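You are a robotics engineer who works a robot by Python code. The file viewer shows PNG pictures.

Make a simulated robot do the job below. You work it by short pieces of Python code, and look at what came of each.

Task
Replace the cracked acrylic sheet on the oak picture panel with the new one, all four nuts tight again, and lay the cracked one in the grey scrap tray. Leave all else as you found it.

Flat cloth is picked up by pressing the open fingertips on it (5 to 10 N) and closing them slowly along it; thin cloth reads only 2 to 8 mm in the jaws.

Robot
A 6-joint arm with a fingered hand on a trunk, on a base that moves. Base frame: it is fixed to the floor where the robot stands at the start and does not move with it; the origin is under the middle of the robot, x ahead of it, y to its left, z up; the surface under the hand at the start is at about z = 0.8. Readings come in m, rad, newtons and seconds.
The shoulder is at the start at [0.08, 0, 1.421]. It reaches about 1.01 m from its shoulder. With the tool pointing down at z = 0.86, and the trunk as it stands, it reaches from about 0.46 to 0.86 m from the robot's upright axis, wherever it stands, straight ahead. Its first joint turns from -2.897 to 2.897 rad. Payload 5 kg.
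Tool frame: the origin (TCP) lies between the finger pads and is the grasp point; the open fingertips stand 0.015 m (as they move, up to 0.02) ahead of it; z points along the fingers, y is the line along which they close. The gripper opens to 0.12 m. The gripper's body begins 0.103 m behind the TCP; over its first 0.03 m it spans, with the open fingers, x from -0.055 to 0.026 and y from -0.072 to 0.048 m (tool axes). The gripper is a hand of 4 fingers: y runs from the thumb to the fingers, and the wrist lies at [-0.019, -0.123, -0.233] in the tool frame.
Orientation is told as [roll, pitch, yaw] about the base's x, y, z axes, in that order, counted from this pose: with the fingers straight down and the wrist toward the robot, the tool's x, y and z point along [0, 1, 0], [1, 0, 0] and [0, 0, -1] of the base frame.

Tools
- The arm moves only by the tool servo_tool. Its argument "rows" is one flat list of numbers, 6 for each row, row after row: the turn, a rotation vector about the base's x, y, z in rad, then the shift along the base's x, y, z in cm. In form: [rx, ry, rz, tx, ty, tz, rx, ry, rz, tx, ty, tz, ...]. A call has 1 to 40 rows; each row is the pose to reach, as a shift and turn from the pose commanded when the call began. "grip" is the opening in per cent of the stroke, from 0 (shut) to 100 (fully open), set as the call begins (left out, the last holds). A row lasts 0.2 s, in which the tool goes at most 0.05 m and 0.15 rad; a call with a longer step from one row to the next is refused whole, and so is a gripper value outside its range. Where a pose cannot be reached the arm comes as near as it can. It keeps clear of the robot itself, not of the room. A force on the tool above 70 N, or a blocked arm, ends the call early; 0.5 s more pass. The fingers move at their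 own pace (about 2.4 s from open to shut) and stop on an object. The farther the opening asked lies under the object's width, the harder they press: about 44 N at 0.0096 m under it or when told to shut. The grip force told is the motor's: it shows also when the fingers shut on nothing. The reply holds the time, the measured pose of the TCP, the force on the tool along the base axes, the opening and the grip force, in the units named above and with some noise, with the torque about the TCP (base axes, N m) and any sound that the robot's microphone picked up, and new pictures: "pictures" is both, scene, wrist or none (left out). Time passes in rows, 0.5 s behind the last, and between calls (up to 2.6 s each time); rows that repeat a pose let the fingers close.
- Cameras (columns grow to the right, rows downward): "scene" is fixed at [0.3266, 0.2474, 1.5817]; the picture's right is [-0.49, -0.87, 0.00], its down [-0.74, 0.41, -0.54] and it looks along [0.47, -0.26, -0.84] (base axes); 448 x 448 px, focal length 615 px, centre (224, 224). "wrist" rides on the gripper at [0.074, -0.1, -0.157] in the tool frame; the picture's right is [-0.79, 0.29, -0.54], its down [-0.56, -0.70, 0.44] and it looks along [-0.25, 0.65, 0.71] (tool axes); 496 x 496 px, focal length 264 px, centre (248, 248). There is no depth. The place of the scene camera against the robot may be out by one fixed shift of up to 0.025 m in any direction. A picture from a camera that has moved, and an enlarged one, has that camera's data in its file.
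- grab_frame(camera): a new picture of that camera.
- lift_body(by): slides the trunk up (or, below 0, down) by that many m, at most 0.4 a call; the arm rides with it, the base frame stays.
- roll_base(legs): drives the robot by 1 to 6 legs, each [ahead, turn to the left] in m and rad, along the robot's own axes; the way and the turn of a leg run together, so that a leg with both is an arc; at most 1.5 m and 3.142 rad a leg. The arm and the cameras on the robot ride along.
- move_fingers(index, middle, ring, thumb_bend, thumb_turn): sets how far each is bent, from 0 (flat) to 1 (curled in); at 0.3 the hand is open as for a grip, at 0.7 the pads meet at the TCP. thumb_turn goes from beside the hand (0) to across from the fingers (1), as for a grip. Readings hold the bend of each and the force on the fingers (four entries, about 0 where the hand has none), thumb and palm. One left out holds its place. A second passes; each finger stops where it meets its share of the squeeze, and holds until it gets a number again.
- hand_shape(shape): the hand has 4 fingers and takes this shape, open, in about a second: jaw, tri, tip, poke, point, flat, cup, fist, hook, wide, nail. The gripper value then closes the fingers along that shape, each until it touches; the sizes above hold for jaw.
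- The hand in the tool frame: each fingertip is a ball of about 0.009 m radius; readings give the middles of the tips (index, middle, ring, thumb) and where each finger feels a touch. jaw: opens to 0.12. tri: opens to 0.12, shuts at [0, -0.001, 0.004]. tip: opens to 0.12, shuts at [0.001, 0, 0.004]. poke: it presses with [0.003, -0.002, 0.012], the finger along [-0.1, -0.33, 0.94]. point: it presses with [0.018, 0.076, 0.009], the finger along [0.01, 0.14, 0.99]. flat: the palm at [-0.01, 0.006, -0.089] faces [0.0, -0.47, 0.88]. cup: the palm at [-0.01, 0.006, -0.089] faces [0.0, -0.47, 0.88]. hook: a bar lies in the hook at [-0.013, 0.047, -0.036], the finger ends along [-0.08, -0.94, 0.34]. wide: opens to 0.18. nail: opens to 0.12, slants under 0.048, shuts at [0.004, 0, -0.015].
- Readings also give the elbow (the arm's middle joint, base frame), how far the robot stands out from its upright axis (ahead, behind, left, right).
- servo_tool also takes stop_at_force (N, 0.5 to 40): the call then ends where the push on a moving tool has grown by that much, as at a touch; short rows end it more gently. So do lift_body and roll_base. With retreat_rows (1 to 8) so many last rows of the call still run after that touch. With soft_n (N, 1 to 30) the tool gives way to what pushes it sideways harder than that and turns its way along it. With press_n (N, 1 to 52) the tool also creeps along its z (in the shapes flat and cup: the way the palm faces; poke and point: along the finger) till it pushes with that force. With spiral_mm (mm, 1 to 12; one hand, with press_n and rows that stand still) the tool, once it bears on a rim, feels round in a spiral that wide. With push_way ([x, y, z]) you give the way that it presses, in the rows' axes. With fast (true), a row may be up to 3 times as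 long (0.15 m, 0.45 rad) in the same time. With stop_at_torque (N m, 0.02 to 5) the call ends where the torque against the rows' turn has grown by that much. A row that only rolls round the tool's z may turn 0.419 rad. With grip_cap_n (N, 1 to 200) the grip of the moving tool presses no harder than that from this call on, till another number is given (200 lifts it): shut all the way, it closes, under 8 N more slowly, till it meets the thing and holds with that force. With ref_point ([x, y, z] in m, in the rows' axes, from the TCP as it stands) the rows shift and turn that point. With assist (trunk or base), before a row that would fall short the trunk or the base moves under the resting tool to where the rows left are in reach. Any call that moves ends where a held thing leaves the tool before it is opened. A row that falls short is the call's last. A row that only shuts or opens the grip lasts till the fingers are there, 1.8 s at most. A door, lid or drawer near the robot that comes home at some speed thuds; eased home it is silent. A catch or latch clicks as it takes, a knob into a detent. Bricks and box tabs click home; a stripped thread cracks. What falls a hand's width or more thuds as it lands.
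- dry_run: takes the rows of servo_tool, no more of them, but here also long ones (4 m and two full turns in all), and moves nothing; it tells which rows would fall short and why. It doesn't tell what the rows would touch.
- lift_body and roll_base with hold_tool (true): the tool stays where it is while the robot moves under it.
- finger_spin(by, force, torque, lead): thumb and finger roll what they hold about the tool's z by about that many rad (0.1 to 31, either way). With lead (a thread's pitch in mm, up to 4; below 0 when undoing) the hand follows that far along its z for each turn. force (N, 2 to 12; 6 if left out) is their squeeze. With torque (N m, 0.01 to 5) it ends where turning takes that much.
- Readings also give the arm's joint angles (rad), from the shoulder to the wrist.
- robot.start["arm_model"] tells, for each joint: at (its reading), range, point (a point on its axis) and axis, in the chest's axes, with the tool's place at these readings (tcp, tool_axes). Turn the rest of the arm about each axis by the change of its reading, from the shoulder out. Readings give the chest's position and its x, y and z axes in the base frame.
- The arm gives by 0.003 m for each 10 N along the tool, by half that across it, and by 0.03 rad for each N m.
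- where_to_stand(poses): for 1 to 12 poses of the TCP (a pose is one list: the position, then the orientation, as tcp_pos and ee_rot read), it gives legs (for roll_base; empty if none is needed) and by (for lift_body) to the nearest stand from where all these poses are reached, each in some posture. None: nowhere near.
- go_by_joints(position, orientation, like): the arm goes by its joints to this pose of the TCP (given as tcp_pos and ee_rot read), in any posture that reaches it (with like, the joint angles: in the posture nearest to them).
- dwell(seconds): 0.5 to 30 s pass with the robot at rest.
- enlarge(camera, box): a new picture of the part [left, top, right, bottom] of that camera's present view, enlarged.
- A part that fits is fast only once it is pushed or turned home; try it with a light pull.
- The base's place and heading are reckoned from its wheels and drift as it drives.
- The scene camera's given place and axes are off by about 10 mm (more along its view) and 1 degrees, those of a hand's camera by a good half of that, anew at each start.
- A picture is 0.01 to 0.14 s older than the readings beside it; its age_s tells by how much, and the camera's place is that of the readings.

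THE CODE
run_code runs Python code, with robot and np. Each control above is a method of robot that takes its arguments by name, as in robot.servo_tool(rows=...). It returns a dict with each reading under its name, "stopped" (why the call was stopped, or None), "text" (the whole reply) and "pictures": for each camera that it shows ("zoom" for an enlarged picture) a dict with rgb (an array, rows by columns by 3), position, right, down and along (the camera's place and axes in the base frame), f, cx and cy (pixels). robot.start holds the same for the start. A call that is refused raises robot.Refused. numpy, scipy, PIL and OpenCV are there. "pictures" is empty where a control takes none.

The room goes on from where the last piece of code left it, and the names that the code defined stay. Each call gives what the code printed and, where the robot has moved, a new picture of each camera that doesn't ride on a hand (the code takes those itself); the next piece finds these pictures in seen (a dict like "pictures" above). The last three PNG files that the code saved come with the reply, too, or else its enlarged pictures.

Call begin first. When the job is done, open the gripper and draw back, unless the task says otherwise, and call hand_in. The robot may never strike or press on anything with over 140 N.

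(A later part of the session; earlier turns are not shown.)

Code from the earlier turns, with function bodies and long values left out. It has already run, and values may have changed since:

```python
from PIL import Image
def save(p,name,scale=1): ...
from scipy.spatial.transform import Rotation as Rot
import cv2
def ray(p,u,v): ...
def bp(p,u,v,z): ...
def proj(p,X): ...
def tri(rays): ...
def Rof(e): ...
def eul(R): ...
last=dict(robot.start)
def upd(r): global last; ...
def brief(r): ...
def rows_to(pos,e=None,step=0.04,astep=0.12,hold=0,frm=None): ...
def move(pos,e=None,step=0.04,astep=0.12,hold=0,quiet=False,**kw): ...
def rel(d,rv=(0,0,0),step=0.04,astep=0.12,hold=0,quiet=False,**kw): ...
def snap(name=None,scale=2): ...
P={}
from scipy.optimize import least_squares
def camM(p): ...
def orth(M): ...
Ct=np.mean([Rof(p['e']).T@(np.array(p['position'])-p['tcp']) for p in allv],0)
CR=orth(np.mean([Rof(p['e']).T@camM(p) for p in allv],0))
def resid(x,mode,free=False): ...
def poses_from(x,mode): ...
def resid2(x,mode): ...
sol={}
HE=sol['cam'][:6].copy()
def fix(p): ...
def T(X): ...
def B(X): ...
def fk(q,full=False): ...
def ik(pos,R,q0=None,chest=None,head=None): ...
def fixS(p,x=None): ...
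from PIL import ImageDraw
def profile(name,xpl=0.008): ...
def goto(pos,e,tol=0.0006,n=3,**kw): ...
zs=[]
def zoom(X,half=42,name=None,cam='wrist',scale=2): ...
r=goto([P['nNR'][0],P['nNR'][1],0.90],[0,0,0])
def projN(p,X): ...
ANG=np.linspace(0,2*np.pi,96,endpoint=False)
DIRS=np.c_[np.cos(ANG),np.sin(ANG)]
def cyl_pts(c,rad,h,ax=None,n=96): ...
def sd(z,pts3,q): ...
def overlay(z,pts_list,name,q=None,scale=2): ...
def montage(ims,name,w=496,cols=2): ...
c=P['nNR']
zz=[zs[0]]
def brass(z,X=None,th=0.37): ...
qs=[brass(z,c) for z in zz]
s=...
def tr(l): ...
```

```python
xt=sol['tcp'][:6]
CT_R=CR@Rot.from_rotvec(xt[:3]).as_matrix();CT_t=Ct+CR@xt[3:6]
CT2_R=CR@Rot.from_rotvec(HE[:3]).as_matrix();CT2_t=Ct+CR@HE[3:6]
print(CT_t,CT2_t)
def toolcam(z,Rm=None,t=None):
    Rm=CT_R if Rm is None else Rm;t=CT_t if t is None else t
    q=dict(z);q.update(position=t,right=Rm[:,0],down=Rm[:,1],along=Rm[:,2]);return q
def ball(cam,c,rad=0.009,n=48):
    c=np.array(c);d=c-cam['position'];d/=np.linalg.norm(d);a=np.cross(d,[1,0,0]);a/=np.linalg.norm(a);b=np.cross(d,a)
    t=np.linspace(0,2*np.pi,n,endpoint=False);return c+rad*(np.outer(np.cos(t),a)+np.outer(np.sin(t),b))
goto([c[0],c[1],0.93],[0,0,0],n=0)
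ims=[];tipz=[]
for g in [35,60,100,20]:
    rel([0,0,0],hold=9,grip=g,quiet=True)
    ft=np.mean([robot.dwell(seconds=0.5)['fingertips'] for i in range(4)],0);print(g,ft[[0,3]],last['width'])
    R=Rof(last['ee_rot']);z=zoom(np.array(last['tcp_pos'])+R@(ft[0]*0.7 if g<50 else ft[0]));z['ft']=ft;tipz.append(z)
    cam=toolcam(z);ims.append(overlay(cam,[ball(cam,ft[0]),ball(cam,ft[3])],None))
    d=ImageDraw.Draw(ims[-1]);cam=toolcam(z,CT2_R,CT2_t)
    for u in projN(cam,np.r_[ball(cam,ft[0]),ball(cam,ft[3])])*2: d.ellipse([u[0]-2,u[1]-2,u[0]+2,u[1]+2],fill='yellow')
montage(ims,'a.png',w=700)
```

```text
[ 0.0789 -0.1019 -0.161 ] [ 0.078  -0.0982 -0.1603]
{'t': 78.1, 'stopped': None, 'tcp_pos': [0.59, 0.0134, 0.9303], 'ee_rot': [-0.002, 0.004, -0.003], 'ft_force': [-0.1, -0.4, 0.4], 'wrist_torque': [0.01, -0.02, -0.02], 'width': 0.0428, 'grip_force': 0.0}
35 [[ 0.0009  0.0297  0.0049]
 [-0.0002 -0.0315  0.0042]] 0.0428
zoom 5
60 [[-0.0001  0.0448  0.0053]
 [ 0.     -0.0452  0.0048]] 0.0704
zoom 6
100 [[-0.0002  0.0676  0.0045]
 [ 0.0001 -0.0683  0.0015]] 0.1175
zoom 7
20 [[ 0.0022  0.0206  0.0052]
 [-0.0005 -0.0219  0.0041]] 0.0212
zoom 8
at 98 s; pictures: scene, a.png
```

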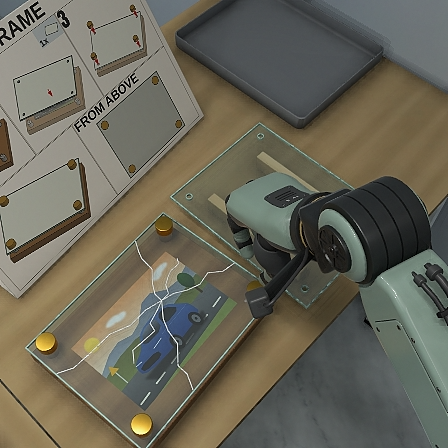

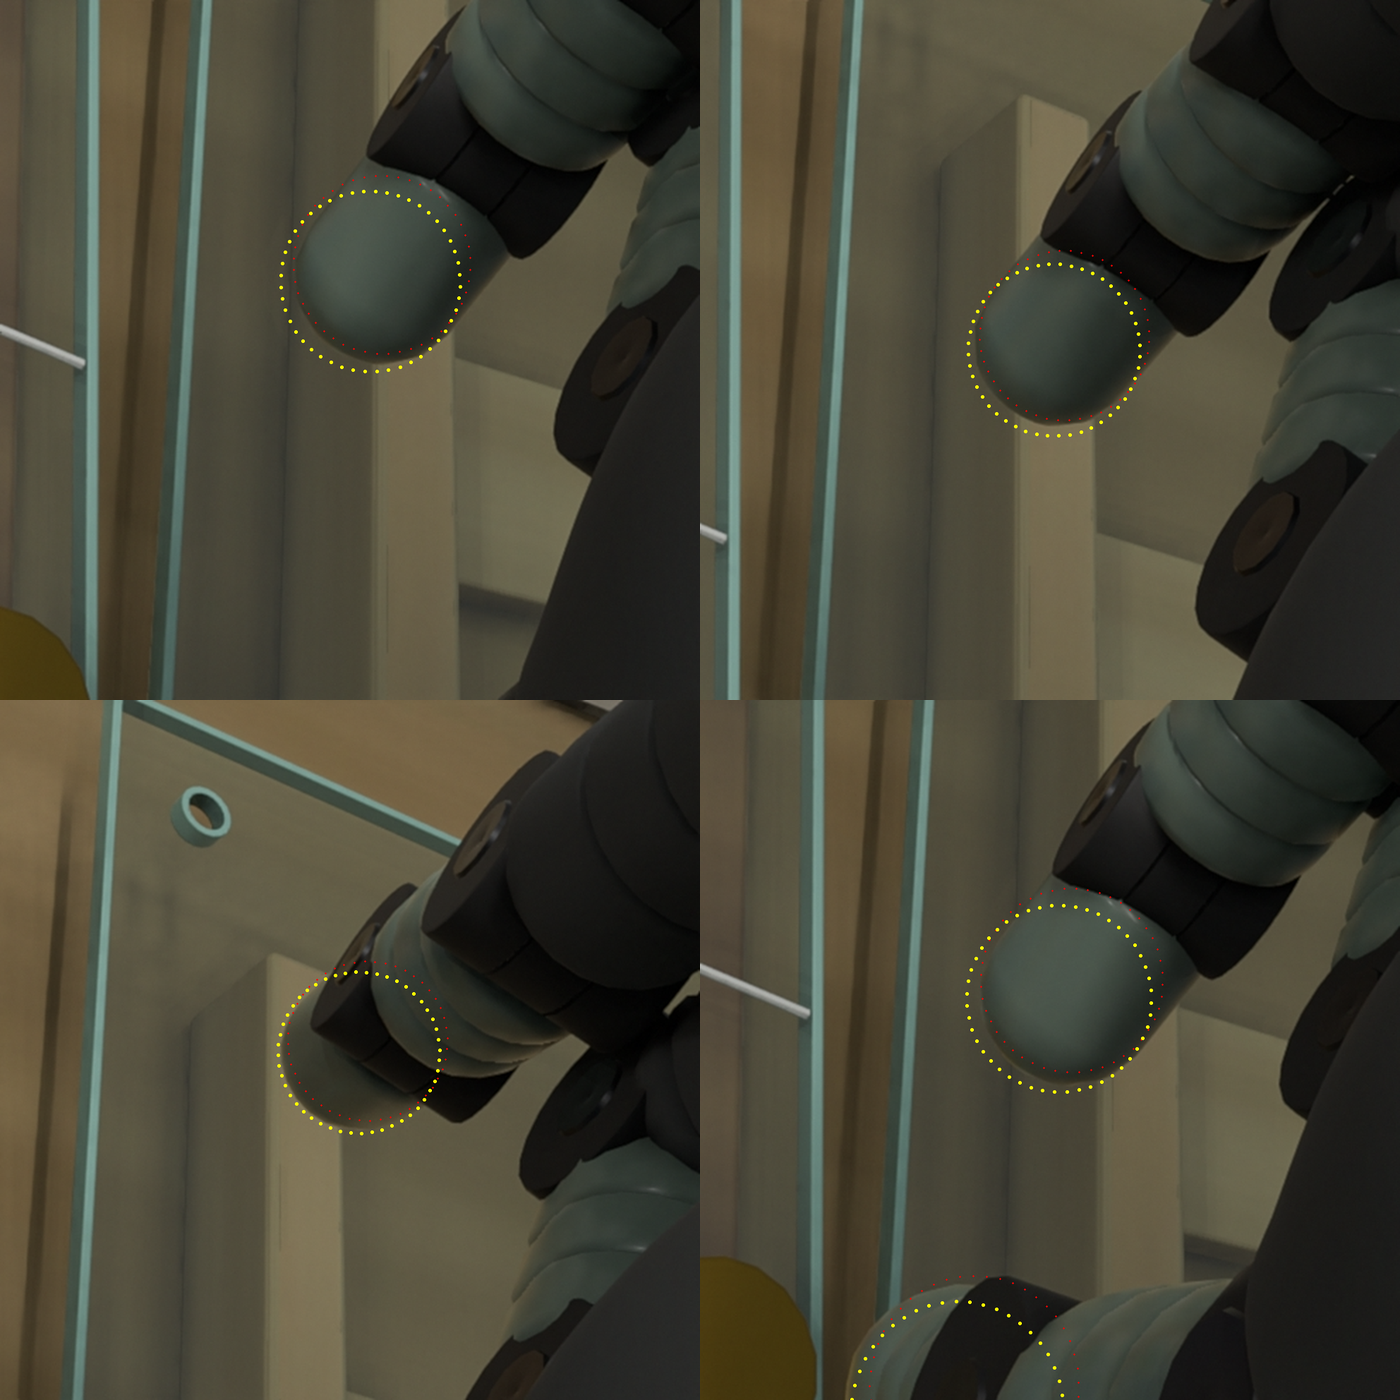

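```python
CTR=CR@Rot.from_rotvec(0.6*xt[:3]+0.4*HE[:3]).as_matrix();CTt=0.6*CT_t+0.4*CT2_t
def wcam(z):
    R=Rof(z['e']);M=R@CTR;q=dict(z);q.update(position=np.array(z['tcp'])+R@CTt,right=M[:,0],down=M[:,1],along=M[:,2]);return q
def zoom(X,half=42,name=None,cam='wrist',scale=2):
    if cam=='wrist':
        p=wcam(dict(tcp=last['tcp_pos'],e=last['ee_rot'],f=263.9,cx=248,cy=248));N=496
    else: p=fixS(robot.grab_frame(camera='scene')['pictures']['scene']);N=448
    c=proj(p,X)
    l=int(np.clip(c[0]-half,0,N-2*half));t=int(np.clip(c[1]-half,0,N-2*half))
    z=robot.enlarge(camera=cam,box=[l,t,l+2*half,t+2*half])['pictures']['zoom'];z['tcp']=last['tcp_pos'];z['e']=last['ee_rot']
    z=wcam(z) if cam=='wrist' else fixS(z)
    zs.append(z)
    if name: save(z,name,scale)
    return z
NR,NH=0.0119,0.0138
def fitnut(X,name=None,ztop=None,z=None,th=0.37):
    z=zoom(X) if z is None else z
    q=brass(z,X,th)
    def f(x):
        e=sd(z,cyl_pts(x if ztop is None else [x[0],x[1],ztop],NR,NH),q);return e
    x0=np.array(X,float) if ztop is None else np.array(X[:2],float)
    for fs in (8,1.0): s=least_squares(f,x0,loss='cauchy',f_scale=fs,x_scale=0.001);x0=s.x
    C=x0 if ztop is None else np.r_[x0,ztop]
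    im=overlay(z,[cyl_pts(C,NR,NH,n=40)],name,q)
    print('nut',C,'rel tcp mm',((C-last['tcp_pos'])*1000).round(1),'inl',(abs(s.fun)<1.2).mean().round(2))
    return C,im
NUT={k:P[k].copy() for k in ['nNR','nFR','nNL','nFL']}
NUT['nNR']=np.array([0.591,0.0108,0.858])
rel([0,0,0],hold=4,grip=31,quiet=True)
goto([0.591,0.0108,0.885],[0,0,0])
C,im1=fitnut(NUT['nNR']);C2,_=fitnut(NUT['nNR'],ztop=0.858)
goto([0.591,0.0108,0.872],[0,0,0])
C,im2=fitnut(NUT['nNR']);C2,_=fitnut(NUT['nNR'],ztop=0.858)
r=rel([0,0,-0.02],step=0.001,stop_at_force=2);print(r['text'])
r=upd(robot.dwell(seconds=0.6));print(r['mean force'],r['tcp_pos'])
C,im3=fitnut(NUT['nNR'])
montage([im1,im2,im3],'a.png',w=600)
```

```text
{'t': 108.1, 'stopped': None, 'tcp_pos': [0.5909, 0.0106, 0.8839], 'ee_rot': [0.0, 0.0, -0.002], 'ft_force': [0.1, -1.0, -0.6], 'wrist_torque': [-0.01, 0.01, 0.02], 'width': 0.031, 'grip_force': 0.0}
nut [0.5879 0.0107 0.8603] rel tcp mm [ -3.    0.1 -23.6] inl 0.76
nut [0.5892 0.0099 0.858 ] rel tcp mm [ -1.7  -0.7 -25.9] inl 0.5
{'t': 113.3, 'stopped': None, 'tcp_pos': [0.5913, 0.012, 0.8721], 'ee_rot': [-0.002, 0.003, 0.006], 'ft_force': [0.2, 0.6, -0.3], 'wrist_torque': [0.01, -0.03, 0.02], 'width': 0.031, 'grip_force': 0.1}
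nut [0.5889 0.0127 0.861 ] rel tcp mm [ -2.4   0.7 -11.1] inl 0.77
nut [0.5905 0.0117 0.858 ] rel tcp mm [ -0.8  -0.3 -14.1] inl 0.47
{'t': 119.3, 'stopped': None, 'tcp_pos': [0.5927, 0.0081, 0.86], 'ee_rot': [-0.007, -0.022, -0.009], 'ft_force': [-2.0, -9.1, 20.4], 'wrist_torque': [-0.39, -1.32, -0.46], 'width': 0.0321, 'grip_force': 0.0}
t: 119.3
tcp_pos: [0.5927, 0.0081, 0.86]
ee_rot: [-0.007, -0.022, -0.009]
ft_force: [-2.0, -9.1, 20.4]
wrist_torque: [-0.39, -1.32, -0.46]
width: 0.0321
grip_force: 0.0
shape: tip
bend: [0.56, 0.93, 0.95, 0.59, 1.0]
finger forces: [0.1, 0.1, 0.0, 0.0, 0.0, 0.0]
fingertips: [[0.0005, 0.0281, 0.0045], [-0.0108, -0.0058, -0.056], [-0.0331, -0.0075, -0.0655], [-0.0003, -0.0275, 0.0048]]
joint angles: [0.019, 0.017, 0.0, 1.745, 0.0, -1.096, -0.014]
elbow: [0.1268, 0.0005, 1.0654]
joints allow a turn about the tool's z of: [2.793, -2.967]
trunk travel left (down, up): [-0.75, 0.09]
robot x, y, heading: [-0.0015, 0.0027, -0.001]
stands out: [0.65, 0.296, 0.338, 0.338]
chest position: [-0.002, -0.0009, 1.4692]
chest axes: [[1.0, -0.0002, 0.0015], [0.0002, 1.0, 0.0008], [-0.0015, -0.0008, 1.0]]
[0.37, -6.55, 15.46] [0.5928, 0.008, 0.86]
nut [0.5872 0.0111 0.8596] rel tcp mm [-5.6  3.1 -0.4] inl 0.76
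at 120 s; pictures: scene, a.png
```

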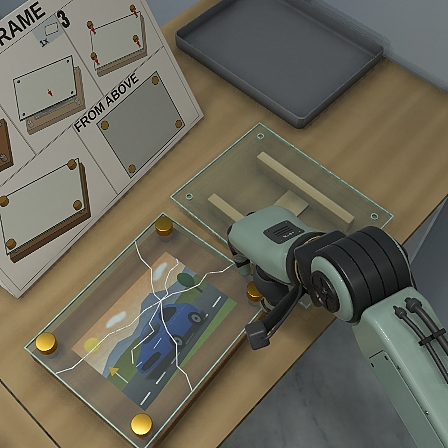

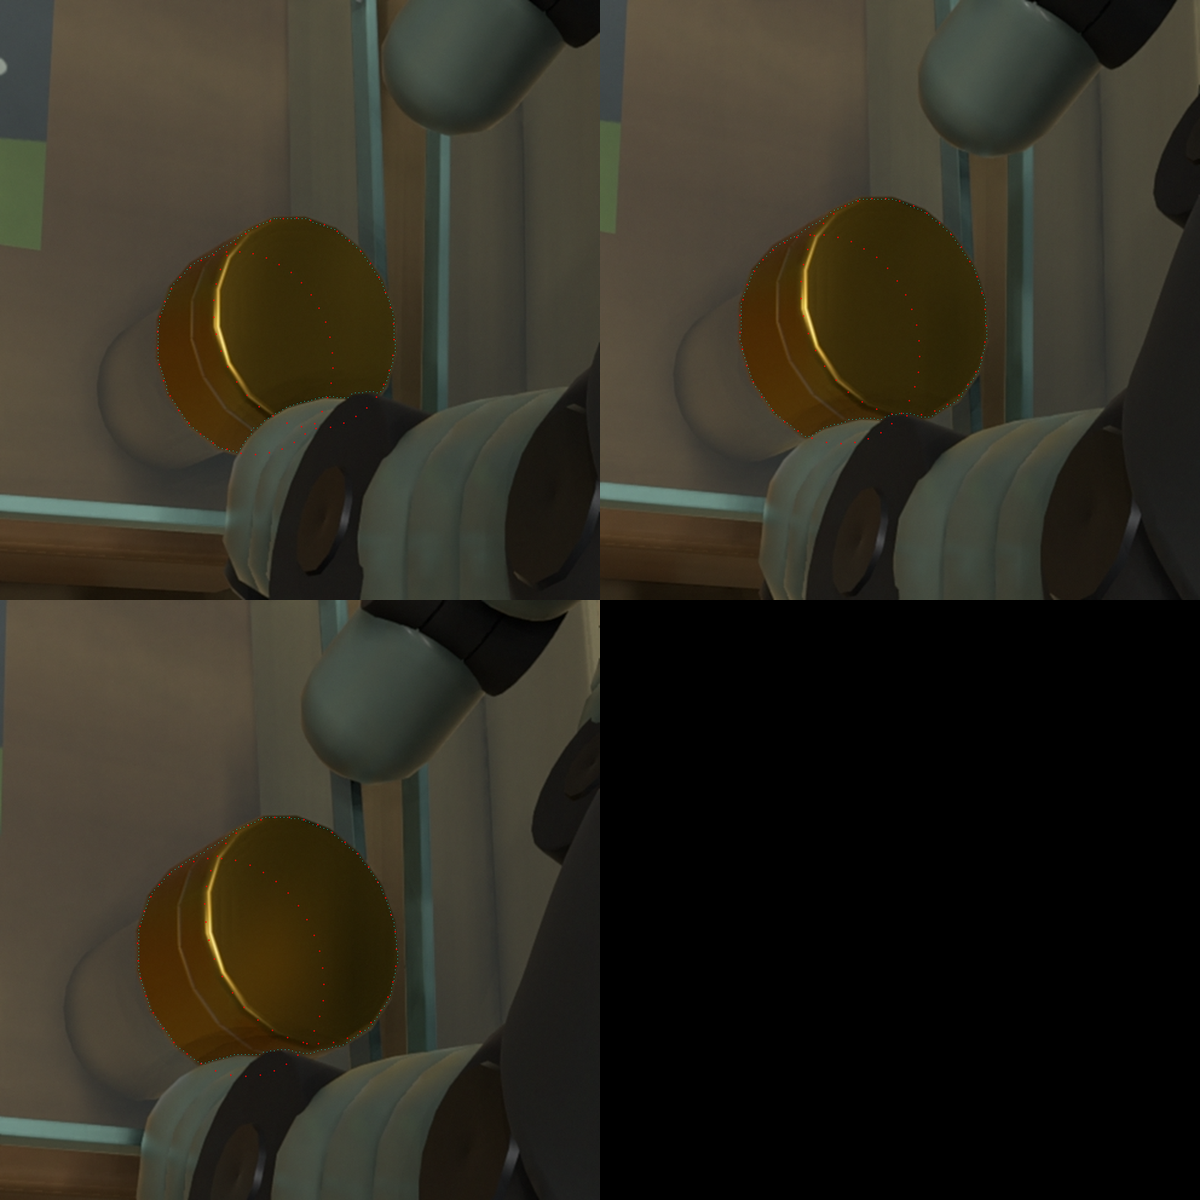

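```python
print(last['text'])
z=zoom(np.array(last['tcp_pos'])+[0.02,0,0.03],half=60,name='a.png',cam='scene')
snap('b.png')
for i in range(6):
    r=rel([0,0,0.002],hold=3,quiet=True);print(r['tcp_pos'],r['ee_rot'],r['mean force'],r['wrist_torque'],r['finger forces'],r['fingertips'][0],r['fingertips'][3])
```

```text
t: 119.9
tcp_pos: [0.5928, 0.008, 0.86]
ee_rot: [-0.009, -0.024, -0.009]
ft_force: [-2.8, -8.3, 20.9]
mean force: [0.37, -6.55, 15.46]
wrist_torque: [-0.4, -1.34, -0.44]
width: 0.0321
grip_force: 0.0
shape: tip
bend: [0.56, 0.93, 0.95, 0.59, 1.0]
finger forces: [0.0, 0.0, 0.0, 0.1, 0.0, 0.0]
fingertips: [[0.0005, 0.0281, 0.0045], [-0.0108, -0.0058, -0.056], [-0.0331, -0.0075, -0.0655], [-0.0003, -0.0275, 0.0048]]
joint angles: [0.019, 0.016, 0.0, 1.747, -0.002, -1.094, -0.012]
elbow: [0.1259, -0.0009, 1.0653]
trunk travel left (down, up): [-0.75, 0.09]
robot x, y, heading: [-0.0015, 0.0027, -0.001]
stands out: [0.65, 0.296, 0.338, 0.338]
chest position: [-0.0018, -0.0009, 1.4691]
chest axes: [[1.0, -0.0001, 0.0013], [0.0001, 1.0, 0.0008], [-0.0013, -0.0008, 1.0]]
view 10
[0.5931, 0.0086, 0.8601] [-0.008, -0.019, -0.009] [0.33, -5.5, 12.94] [-0.31, -1.13, -0.36] [0.1, 0.0, 0.1, 0.1, 0.1, 0.0] [0.0005, 0.0281, 0.0045] [-0.0003, -0.0275, 0.0048]
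[0.5929, 0.0086, 0.8604] [-0.007, -0.015, -0.003] [0.16, -4.33, 9.88] [-0.23, -0.81, -0.29] [0.1, 0.0, 0.1, 0.0, 0.0, 0.0] [0.0007, 0.0281, 0.0049] [-0.0003, -0.0275, 0.0048]
[0.5912, 0.0105, 0.8607] [-0.007, -0.007, -0.003] [0.09, -2.74, 6.73] [0.14, 0.15, 0.04] [0.2, 0.1, 0.0, 0.0, 0.0, 0.0] [0.0012, 0.0272, 0.0057] [-0.0003, -0.0275, 0.0048]
[0.5898, 0.0112, 0.8617] [-0.006, -0.003, -0.003] [0.36, -1.8, 4.63] [-0.11, -0.4, -0.16] [0.0, 0.0, 0.1, 0.0, 0.1, 0.1] [0.0012, 0.0272, 0.0057] [-0.0003, -0.0275, 0.0048]
[0.5894, 0.0111, 0.862] [-0.005, 0.002, -0.002] [0.32, -0.64, 2.03] [0.06, 0.05, 0.02] [0.0, 0.0, 0.0, 0.0, 0.0, 0.0] [0.0012, 0.0272, 0.0057] [-0.0003, -0.0275, 0.0048]
[0.5912, 0.0105, 0.8647] [-0.005, 0.004, 0.0] [-0.12, 0.17, -0.03] [-0.02, -0.01, 0.02] [0.0, 0.0, 0.0, 0.1, 0.1, 0.0] [-0.0008, 0.0269, 0.0048] [-0.0003, -0.0275, 0.0048]
at 125 s; pictures: scene, a.png, b.png
```

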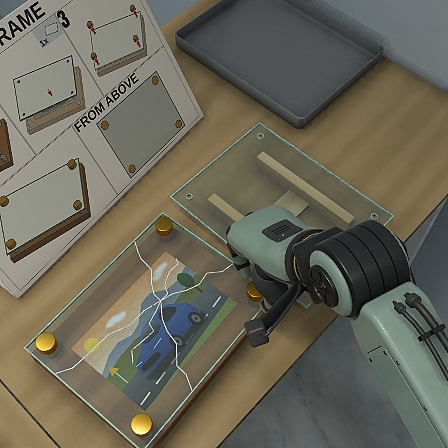

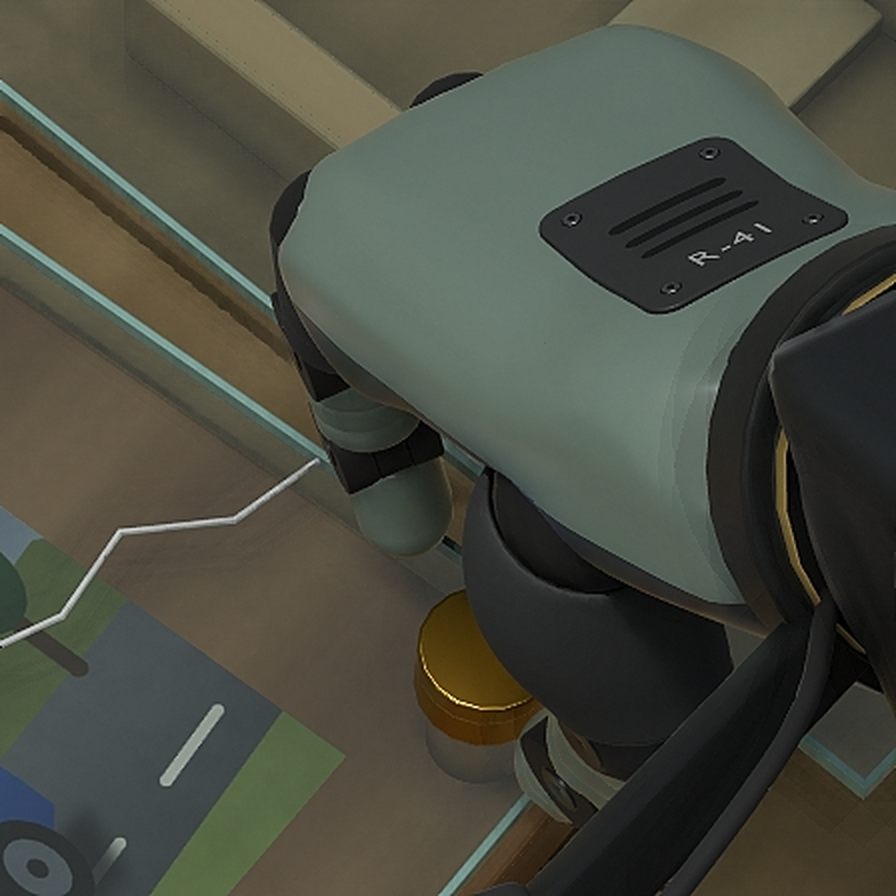

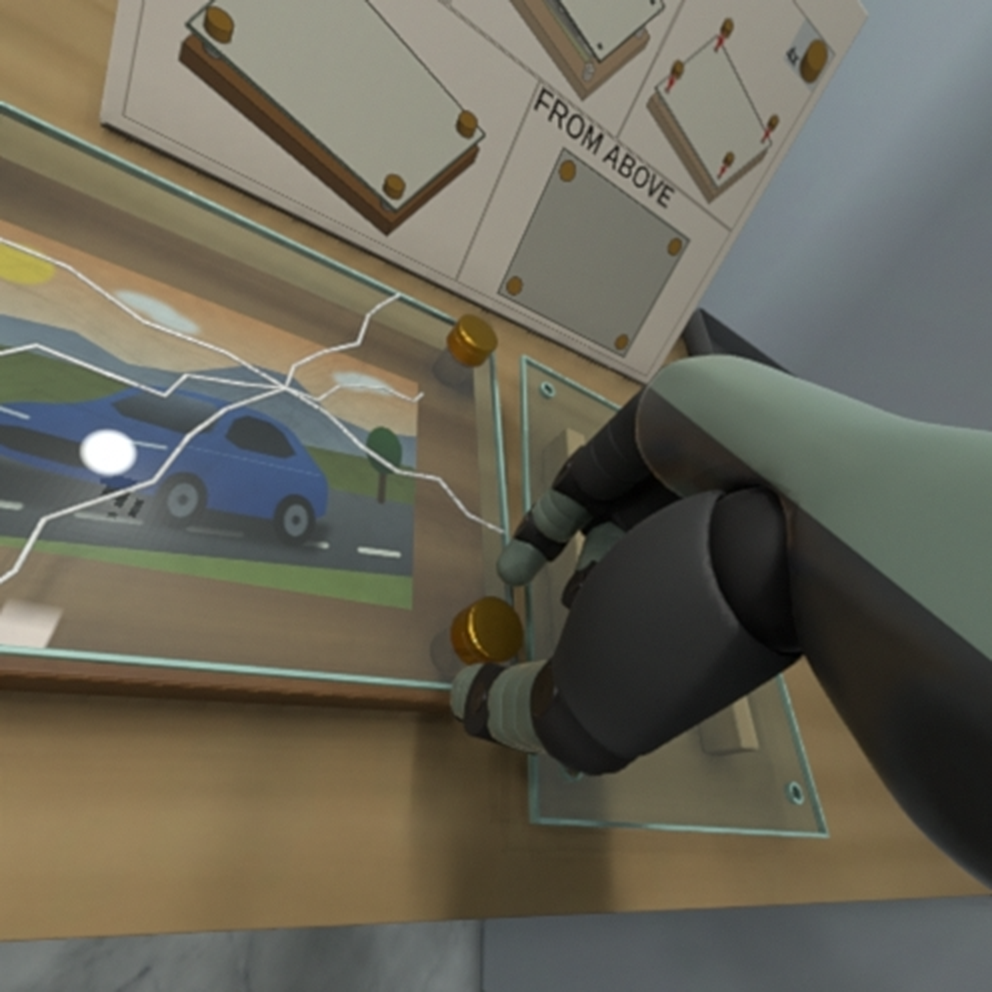

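```python
def st(r=None):
    r=last if r is None else r
    print('t',r['t'],'tcp',r['tcp_pos'],r['ee_rot'],'F',r.get('mean force',r['ft_force']),'T',r['wrist_torque'],'w',r['width'],'g',r['grip_force'],'ff',r['finger forces'],'tips',r['fingertips'][0],r['fingertips'][3],'stopped',r['stopped'])
    extra=[k for k in r if k not in KNOWN]
    for k in extra: print('   ',k,':',r[k])
KNOWN=set(robot.start)|{'mean force','text',"joints allow a turn about the tool's z of"}
def centre(X,dz,off=(0,0.0005),yaw=0,tol=0.0005,n=4,name=None,th=0.37):
    # bring the nut top to TCP + (off, -dz)
    for i in range(n):
        C,im=fitnut(X,th=th);X=C
        o=Rot.from_euler('z',yaw).apply([off[0],off[1],0])
        d=C-np.array(last['tcp_pos'])-o+[0,0,dz]
        rv=Rot.from_matrix(Rof([0,0,yaw])@Rof(last['ee_rot']).T).as_rotvec()
        if np.linalg.norm(d[:2])<tol and abs(d[2])<0.0008: break
        assert np.linalg.norm(d)<0.03
        rel(d,rv if np.linalg.norm(rv)>0.006 else (0,0,0),step=0.005,hold=3,quiet=True)
    st()
    if name: im.save(name)
    return C
C=centre([0.5885,0.0117,0.8605],0.005)
C=centre(C,0.003,name='a.png')
r=rel([0,0,0],hold=8,grip=0,grip_cap_n=6,quiet=True);st()
C,im=fitnut(C,'b.png')
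```

```text
nut [0.5891 0.0111 0.8612] rel tcp mm [-2.1  0.6 -3.5] inl 0.79
nut [0.5879 0.0106 0.8598] rel tcp mm [-0.4  0.2 -5.3] inl 0.81
t 126.3 tcp [0.5883, 0.0104, 0.8651] [0.004, -0.001, 0.0] F [-0.15, -0.2, -0.13] T [0.0, 0.0, 0.01] w 0.0312 g 0.1 ff [0.0, 0.0, 0.0, 0.0, 0.1, 0.0] tips [-0.0008, 0.0269, 0.0048] [-0.0003, -0.0275, 0.0048] stopped None
nut [0.588  0.0106 0.8597] rel tcp mm [-0.3  0.2 -5.4] inl 0.82
nut [0.5886 0.0113 0.8603] rel tcp mm [-0.3  0.3 -3.1] inl 0.83
t 127.2 tcp [0.5889, 0.011, 0.8634] [0.004, -0.001, 0.0] F [-0.1, -0.18, 0.04] T [0.0, -0.01, 0.04] w 0.0312 g 0.2 ff [0.0, 0.0, 0.0, 0.0, 0.1, 0.0] tips [-0.0008, 0.0269, 0.0048] [-0.0003, -0.0275, 0.0048] stopped None
t 129.8 tcp [0.5896, 0.0109, 0.8629] [0.004, -0.001, -0.002] F [1.55, 0.11, 0.02] T [-0.02, -0.06, 0.0] w 0.0194 g 6.2 ff [7.2, 0.1, 0.0, 0.0, 5.1, 0.1] tips [0.0008, 0.0189, 0.0051] [0.0, -0.0194, 0.0034] stopped None
    touch : [[0.001, 0.0133, 0.0061], None, None, [0.0008, -0.0124, 0.0029]]
nut [0.5888 0.0111 0.8598] rel tcp mm [-0.8  0.2 -3.1] inl 0.6
at 130 s; pictures: scene, a.png, b.png
```

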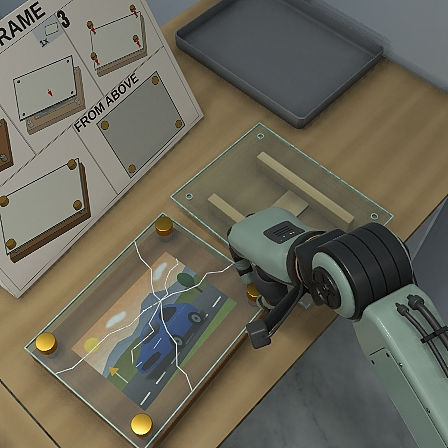

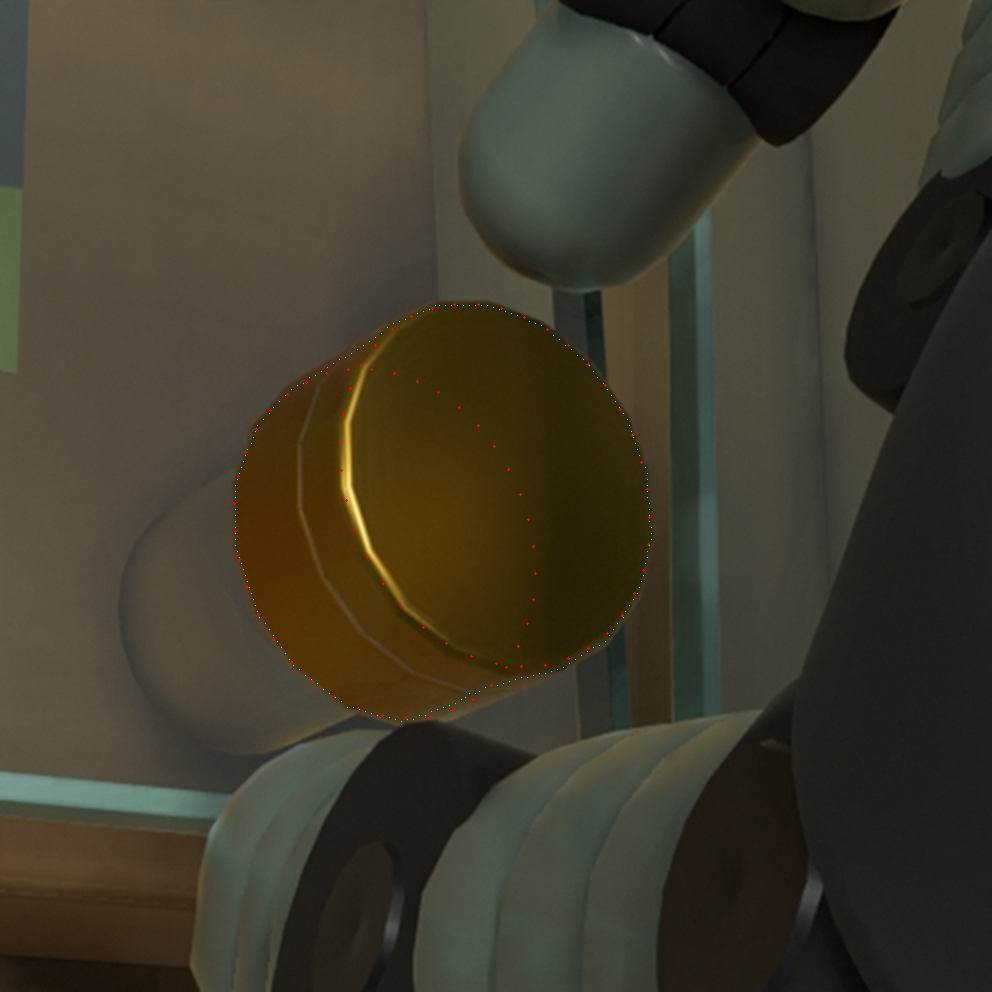

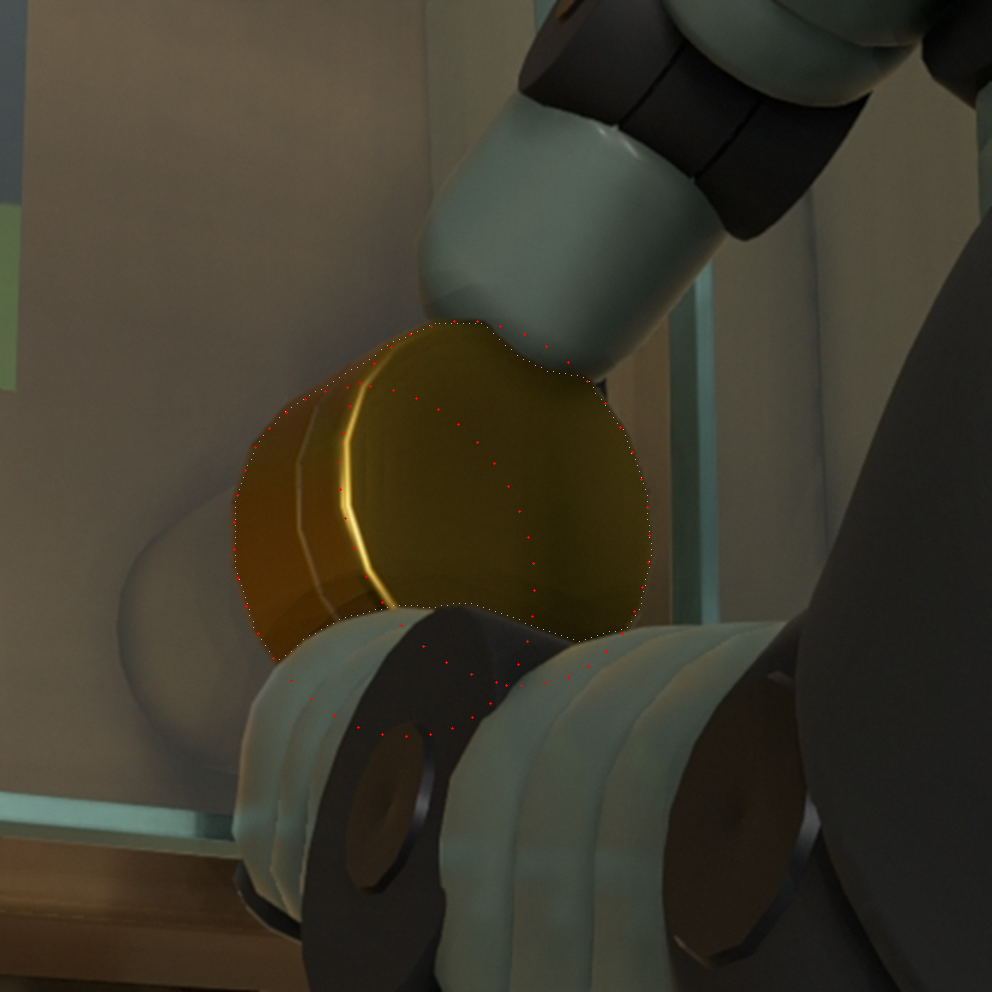

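```python
r=rel([0,0,0],hold=4,grip=24,quiet=True);st()
for i in range(6):
    r=rel([0,0,-0.0007],hold=4,quiet=True);st()
    if r['mean force'][2]>1.0: break
C,im=fitnut(C,'b.png')
```

```text
t 131.9 tcp [0.5883, 0.0111, 0.8642] [0.004, -0.001, -0.002] F [0.43, -0.02, -0.18] T [-0.02, 0.04, 0.02] w 0.0295 g 0.1 ff [0.1, 0.1, 0.1, 0.0, 0.0, 0.0] tips [0.0012, 0.0238, 0.0049] [0.0001, -0.0237, 0.0032] stopped None
t 133.0 tcp [0.5892, 0.0101, 0.8634] [0.004, -0.001, 0.0] F [0.12, -0.1, -0.02] T [0.03, -0.04, 0.0] w 0.0295 g 0.0 ff [0.0, 0.0, 0.0, 0.0, 0.0, 0.0] tips [0.0012, 0.0238, 0.0049] [0.0001, -0.0237, 0.0032] stopped None
t 134.1 tcp [0.5879, 0.0104, 0.8611] [0.004, -0.001, -0.002] F [0.21, -0.23, 0.06] T [-0.03, -0.02, 0.02] w 0.0294 g 0.0 ff [0.0, 0.1, 0.1, 0.1, 0.1, 0.1] tips [0.0003, 0.0233, 0.005] [0.0001, -0.0237, 0.0032] stopped None
t 135.2 tcp [0.5879, 0.0104, 0.8611] [0.004, -0.001, -0.002] F [0.23, -0.2, -0.09] T [-0.01, 0.02, 0.04] w 0.0294 g 0.1 ff [0.0, 0.0, 0.0, 0.0, 0.1, 0.1] tips [0.0003, 0.0233, 0.005] [0.0001, -0.0237, 0.0032] stopped None
t 136.3 tcp [0.5875, 0.0101, 0.8609] [0.004, -0.003, -0.002] F [0.16, -1.11, 2.36] T [-0.08, -0.19, -0.09] w 0.0295 g 0.1 ff [0.0, 0.1, 0.1, 0.1, 0.0, 0.0] tips [0.0003, 0.0233, 0.005] [0.0001, -0.0237, 0.0032] stopped None
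nut [0.5877 0.011  0.8595] rel tcp mm [ 0.2  0.9 -1.4] inl 0.74
at 136 s; pictures: scene, b.png
```

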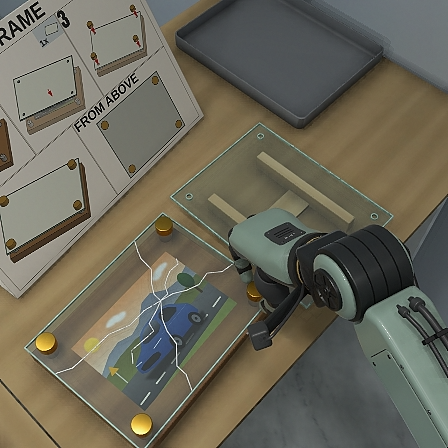

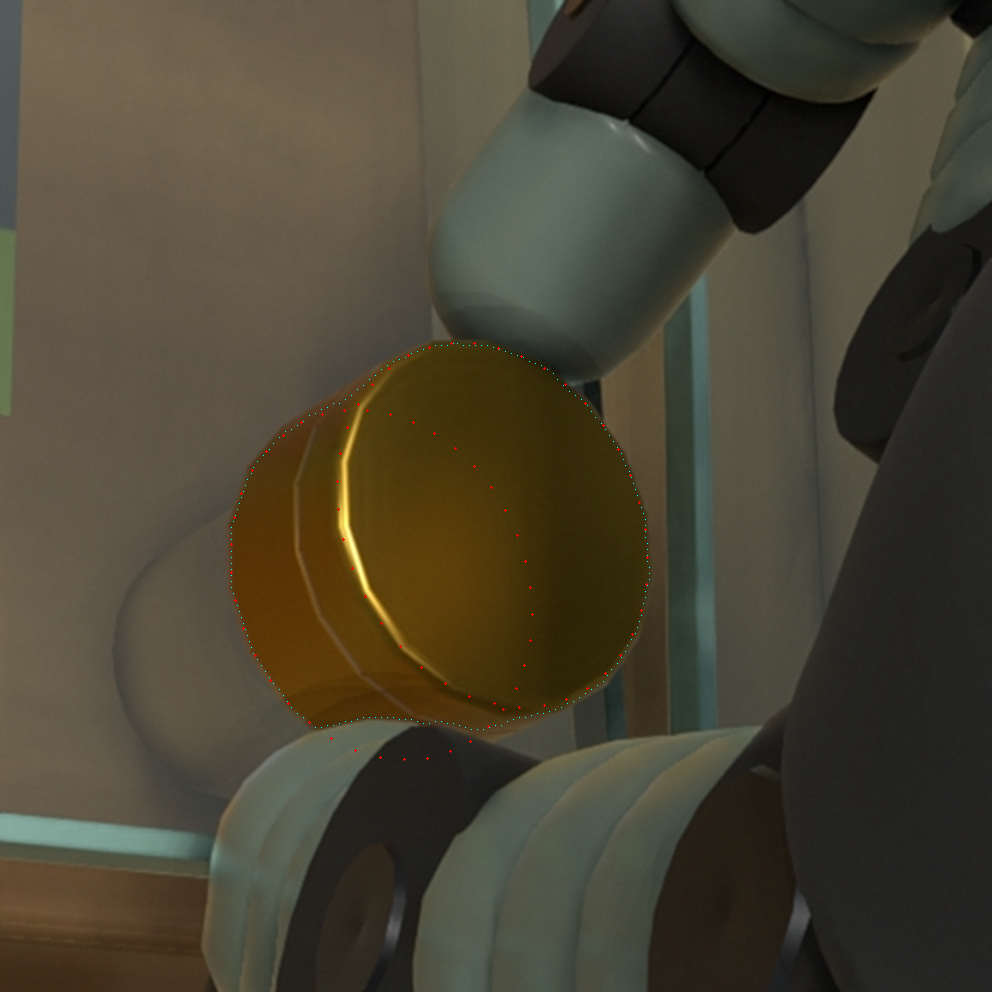

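```python
r=rel([0.0008,0.0003,0.001],hold=4,quiet=True);st()
C,im0=fitnut(C)
r=upd(robot.finger_spin(by=-3.0,force=8,lead=-1.0));print(r['text'])
C,im=fitnut(C)
montage([im0,im],'a.png',w=700)
```

```text
t 137.4 tcp [0.588, 0.0106, 0.8609] [0.004, -0.003, -0.002] F [0.27, -1.24, 3.06] T [0.07, 0.04, 0.01] w 0.0295 g 0.1 ff [0.1, 0.1, 0.0, 0.0, 0.1, 0.0] tips [0.0003, 0.0233, 0.005] [0.0001, -0.0237, 0.0032] stopped None
nut [0.5876 0.0113 0.8597] rel tcp mm [-0.4  0.7 -1.2] inl 0.75
t: 159.6
tcp_pos: [0.5883, 0.0112, 0.864]
ee_rot: [-0.004, -0.005, 0.905]
ft_force: [1.2, 1.2, -0.5]
mean force: [0.0, 0.23, -0.19]
wrist_torque: [-0.01, -0.03, 0.02]
width: 0.026
grip_force: 0.1
shape: tip
bend: [0.62, 1.0, 1.0, 0.63, 1.0]
finger forces: [0.2, 0.1, 0.0, 0.0, 0.0, 0.1]
fingertips: [[0.0016, 0.021, 0.0041], [-0.011, -0.003, -0.069], [-0.0329, -0.0061, -0.0776], [0.0002, -0.0216, 0.0039]]
joint angles: [0.218, 0.192, 0.0, 1.545, 0.583, -1.44, -1.115]
elbow: [0.1935, -0.0265, 1.0756]
trunk travel left (down, up): [-0.749, 0.091]
robot x, y, heading: [-0.0015, 0.0027, -0.001]
stands out: [0.658, 0.296, 0.338, 0.338]
chest position: [0.0002, -0.0003, 1.4708]
chest axes: [[1.0, 0.0, -0.0001], [0.0, 1.0, 0.0], [0.0001, 0.0, 1.0]]
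fingers rolled: -3.002
strokes: 3
nut [0.587  0.0113 0.8609] rel tcp mm [-1.3  0.1 -3.1] inl 0.69
at 160 s; pictures: scene, a.png
```

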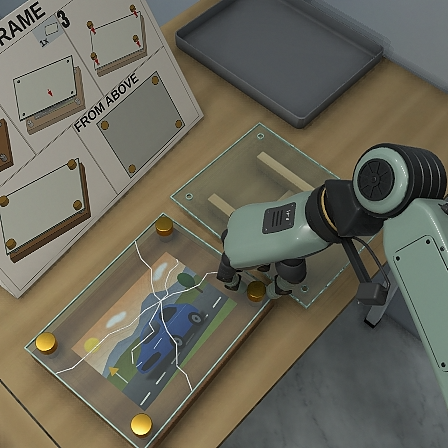

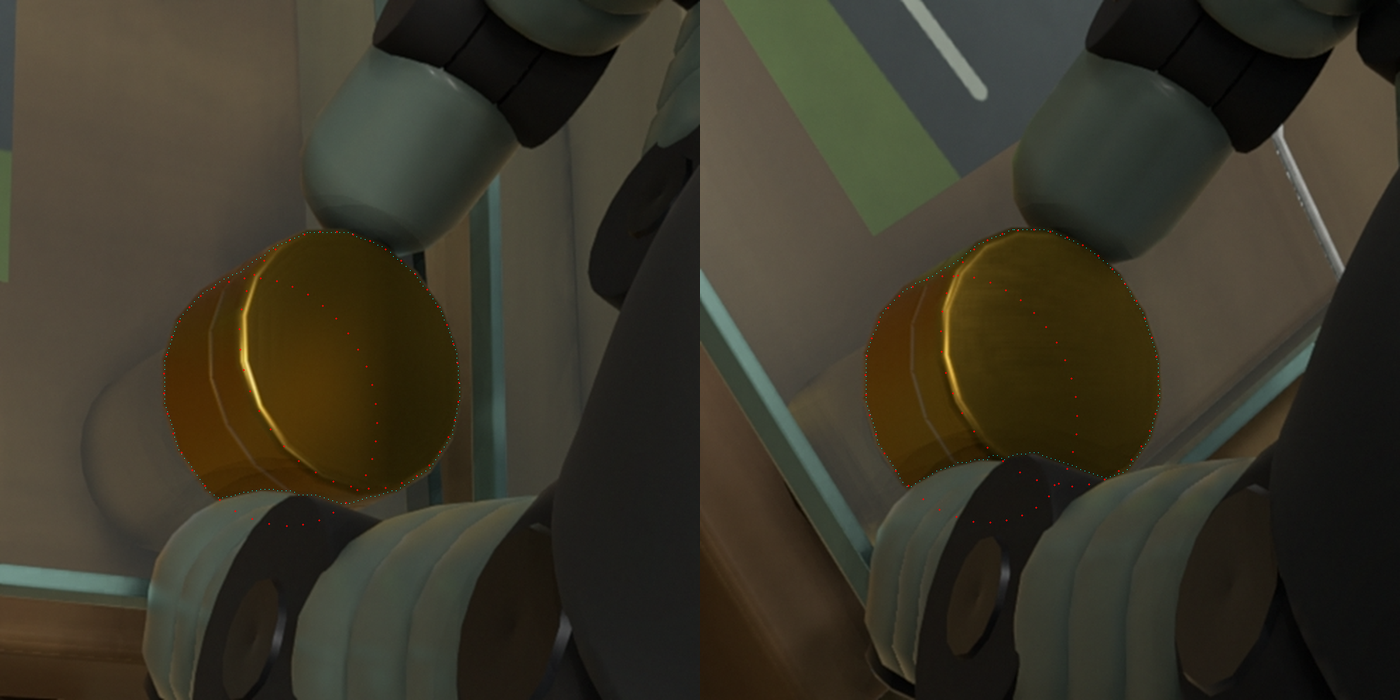

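```python
def yawto(y,grip=None,**kw):
    rv=Rot.from_matrix(Rof([0,0,y])@Rof(last['ee_rot']).T).as_rotvec()
    if grip is not None: rel([0,0,0],hold=2,grip=grip,quiet=True)
    return rel([0,0,0],rv,astep=0.14,hold=3,quiet=True,**kw)
yawto(0,grip=27);st()
C=centre(C,0.0025,off=(0.0003,0.0005),name='a.png')
r=upd(robot.finger_spin(by=-12.6,force=8,lead=-1.0));print(r['text'])
C,im=fitnut(C,'b.png')
```

```text
t 163.2 tcp [0.5903, 0.0109, 0.8638] [0.0, -0.001, 0.002] F [-0.04, 0.0, -0.01] T [0.02, -0.02, -0.02] w 0.0301 g 0.1 ff [0.0, 0.0, 0.1, 0.0, 0.0, 0.0] tips [0.0001, 0.0248, 0.0043] [0.0007, -0.0252, 0.0037] stopped None
nut [0.5889 0.0113 0.8618] rel tcp mm [-1.4  0.4 -2. ] inl 0.76
nut [0.5869 0.0115 0.8613] rel tcp mm [-0.1  0.7 -3.1] inl 0.78
t 164.1 tcp [0.587, 0.0108, 0.8644] [-0.002, -0.001, 0.002] F [-0.13, -0.14, 0.27] T [-0.02, -0.02, -0.04] w 0.0301 g 0.0 ff [0.0, 0.0, 0.1, 0.0, 0.1, 0.0] tips [0.0001, 0.0248, 0.0043] [0.0007, -0.0252, 0.0037] stopped None
t: 239.3
tcp_pos: [0.5886, 0.0103, 0.8682]
ee_rot: [-0.015, 0.002, 0.035]
ft_force: [-0.1, 0.1, -0.5]
mean force: [-0.12, 0.12, 1.78]
wrist_torque: [0.0, -0.02, 0.0]
width: 0.0281
grip_force: 0.0
shape: tip
bend: [0.6, 0.93, 0.95, 0.61, 1.0]
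finger forces: [0.0, 0.0, 0.0, 0.0, 0.1, 0.0]
fingertips: [[0.0006, 0.0232, 0.0053], [-0.0123, -0.0042, -0.0558], [-0.0324, -0.0078, -0.0656], [-0.0001, -0.0255, 0.0044]]
joint angles: [0.024, 0.021, 0.0, 1.772, 0.026, -1.15, -0.066]
elbow: [0.1269, -0.0014, 1.0649]
trunk travel left (down, up): [-0.749, 0.091]
robot x, y, heading: [-0.0015, 0.0027, -0.001]
stands out: [0.643, 0.296, 0.338, 0.338]
chest position: [0.0001, -0.0003, 1.4708]
chest axes: [[1.0, 0.0, 0.0], [0.0, 1.0, 0.0], [0.0, 0.0, 1.0]]
fingers rolled: -12.601
strokes: 6
nut [0.5874 0.0108 0.8638] rel tcp mm [-1.2  0.5 -4.4] inl 0.74
at 239 s; pictures: scene, a.png, b.png
```

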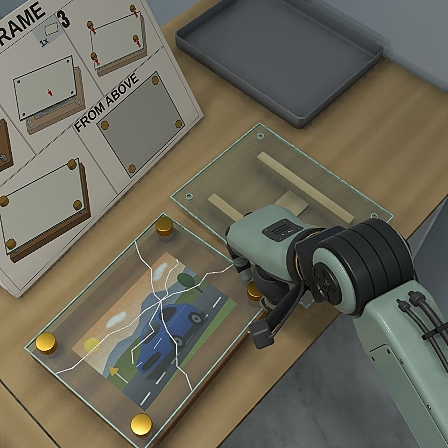

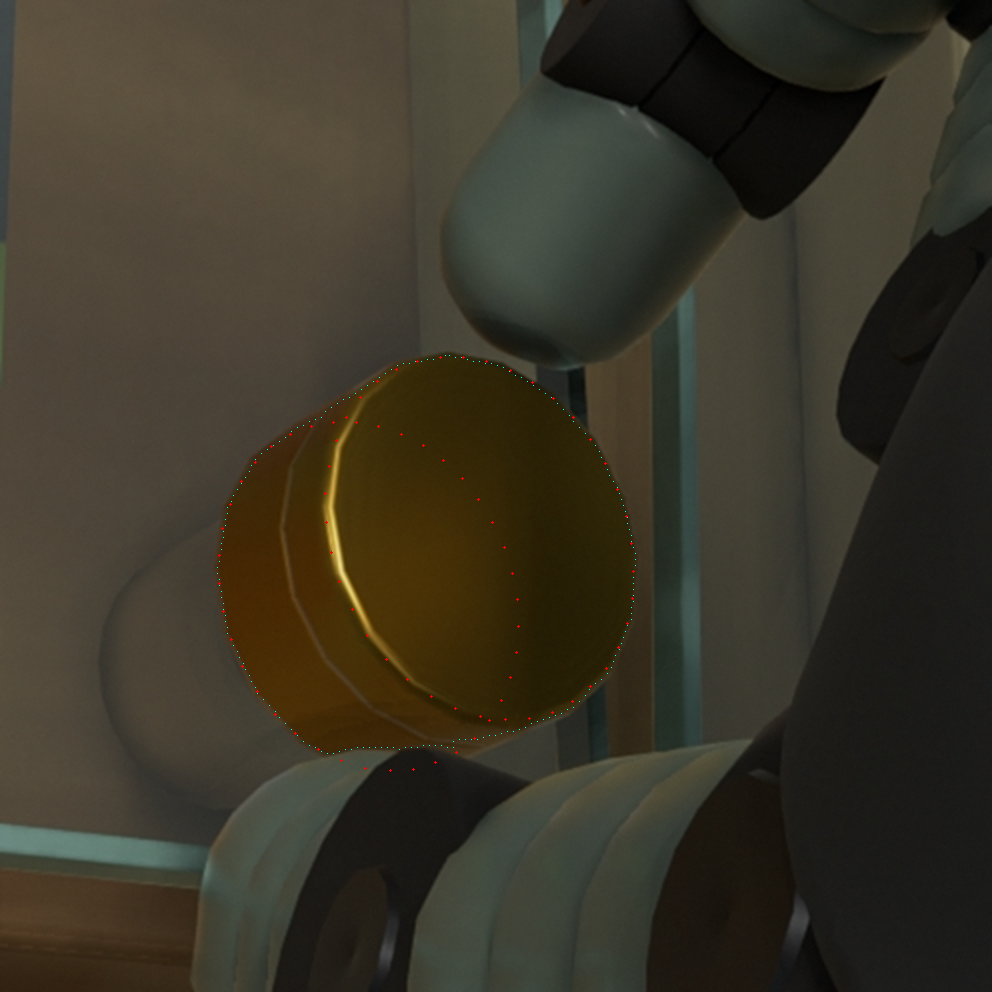

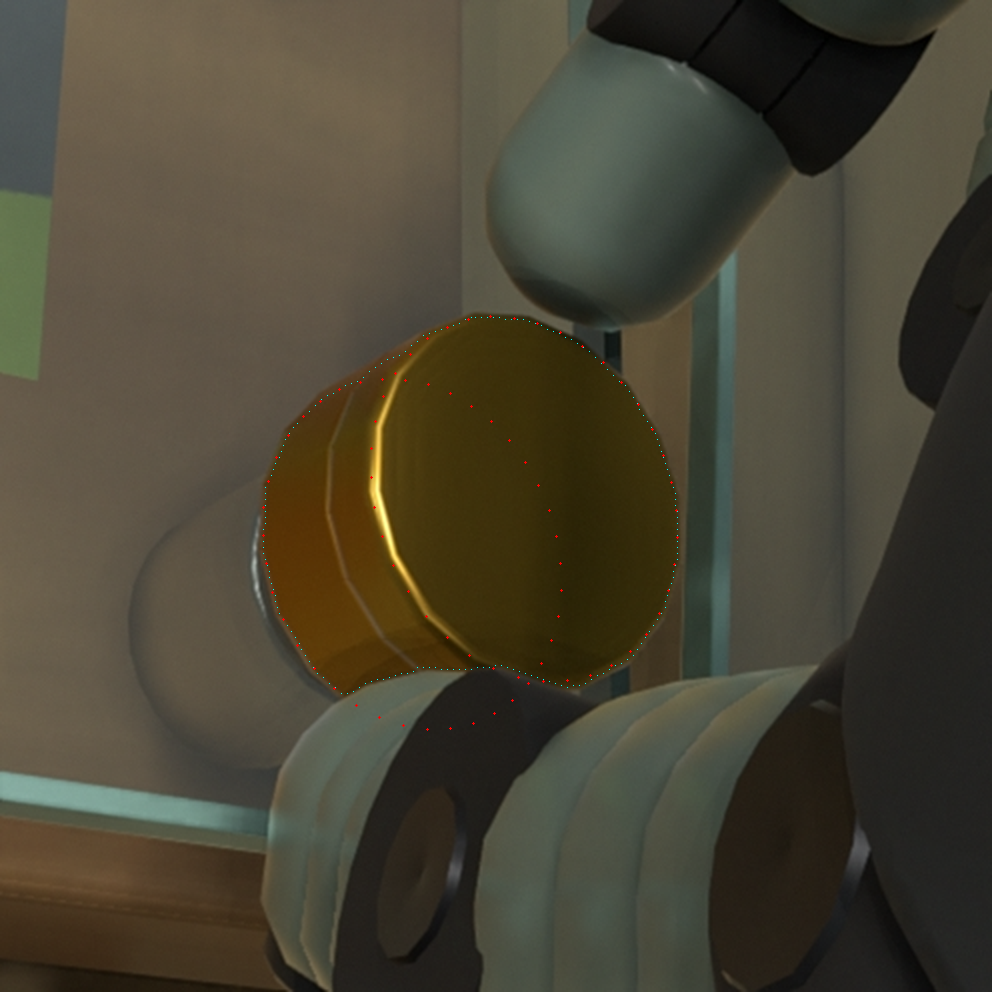

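```python
yawto(0,grip=28)
C=centre(C,0.0,off=(0.0,0.0005))
r=upd(robot.finger_spin(by=-12.6,force=8,lead=-1.25));st()
C,im=fitnut(C,'b.png')
```

```text
nut [0.5873 0.0109 0.864 ] rel tcp mm [-1.5  0.5 -3.9] inl 0.77
nut [0.5862 0.0114 0.8628] rel tcp mm [ 0.1  1.  -0.4] inl 0.83
t 242.1 tcp [0.5861, 0.0104, 0.8632] [-0.002, 0.007, 0.0] F [0.11, -0.25, 0.09] T [0.03, 0.0, -0.03] w 0.0318 g 0.0 ff [0.0, 0.0, 0.0, 0.0, 0.0, 0.0] tips [0.0008, 0.0252, 0.0049] [-0.0014, -0.0258, 0.0041] stopped None
t 319.1 tcp [0.5885, 0.0099, 0.8683] [-0.007, -0.01, 0.036] F [0.12, 0.02, 0.07] T [0.01, 0.01, 0.02] w 0.0326 g 0.1 ff [0.1, 0.1, 0.0, 0.0, 0.0, 0.0] tips [0.0008, 0.0252, 0.0049] [-0.0005, -0.0247, 0.003] stopped None
    fingers rolled : -12.601
    strokes : 6
nut [0.588  0.0103 0.8643] rel tcp mm [-0.5  0.4 -4. ] inl 0.73
at 319 s; pictures: scene, b.png
```

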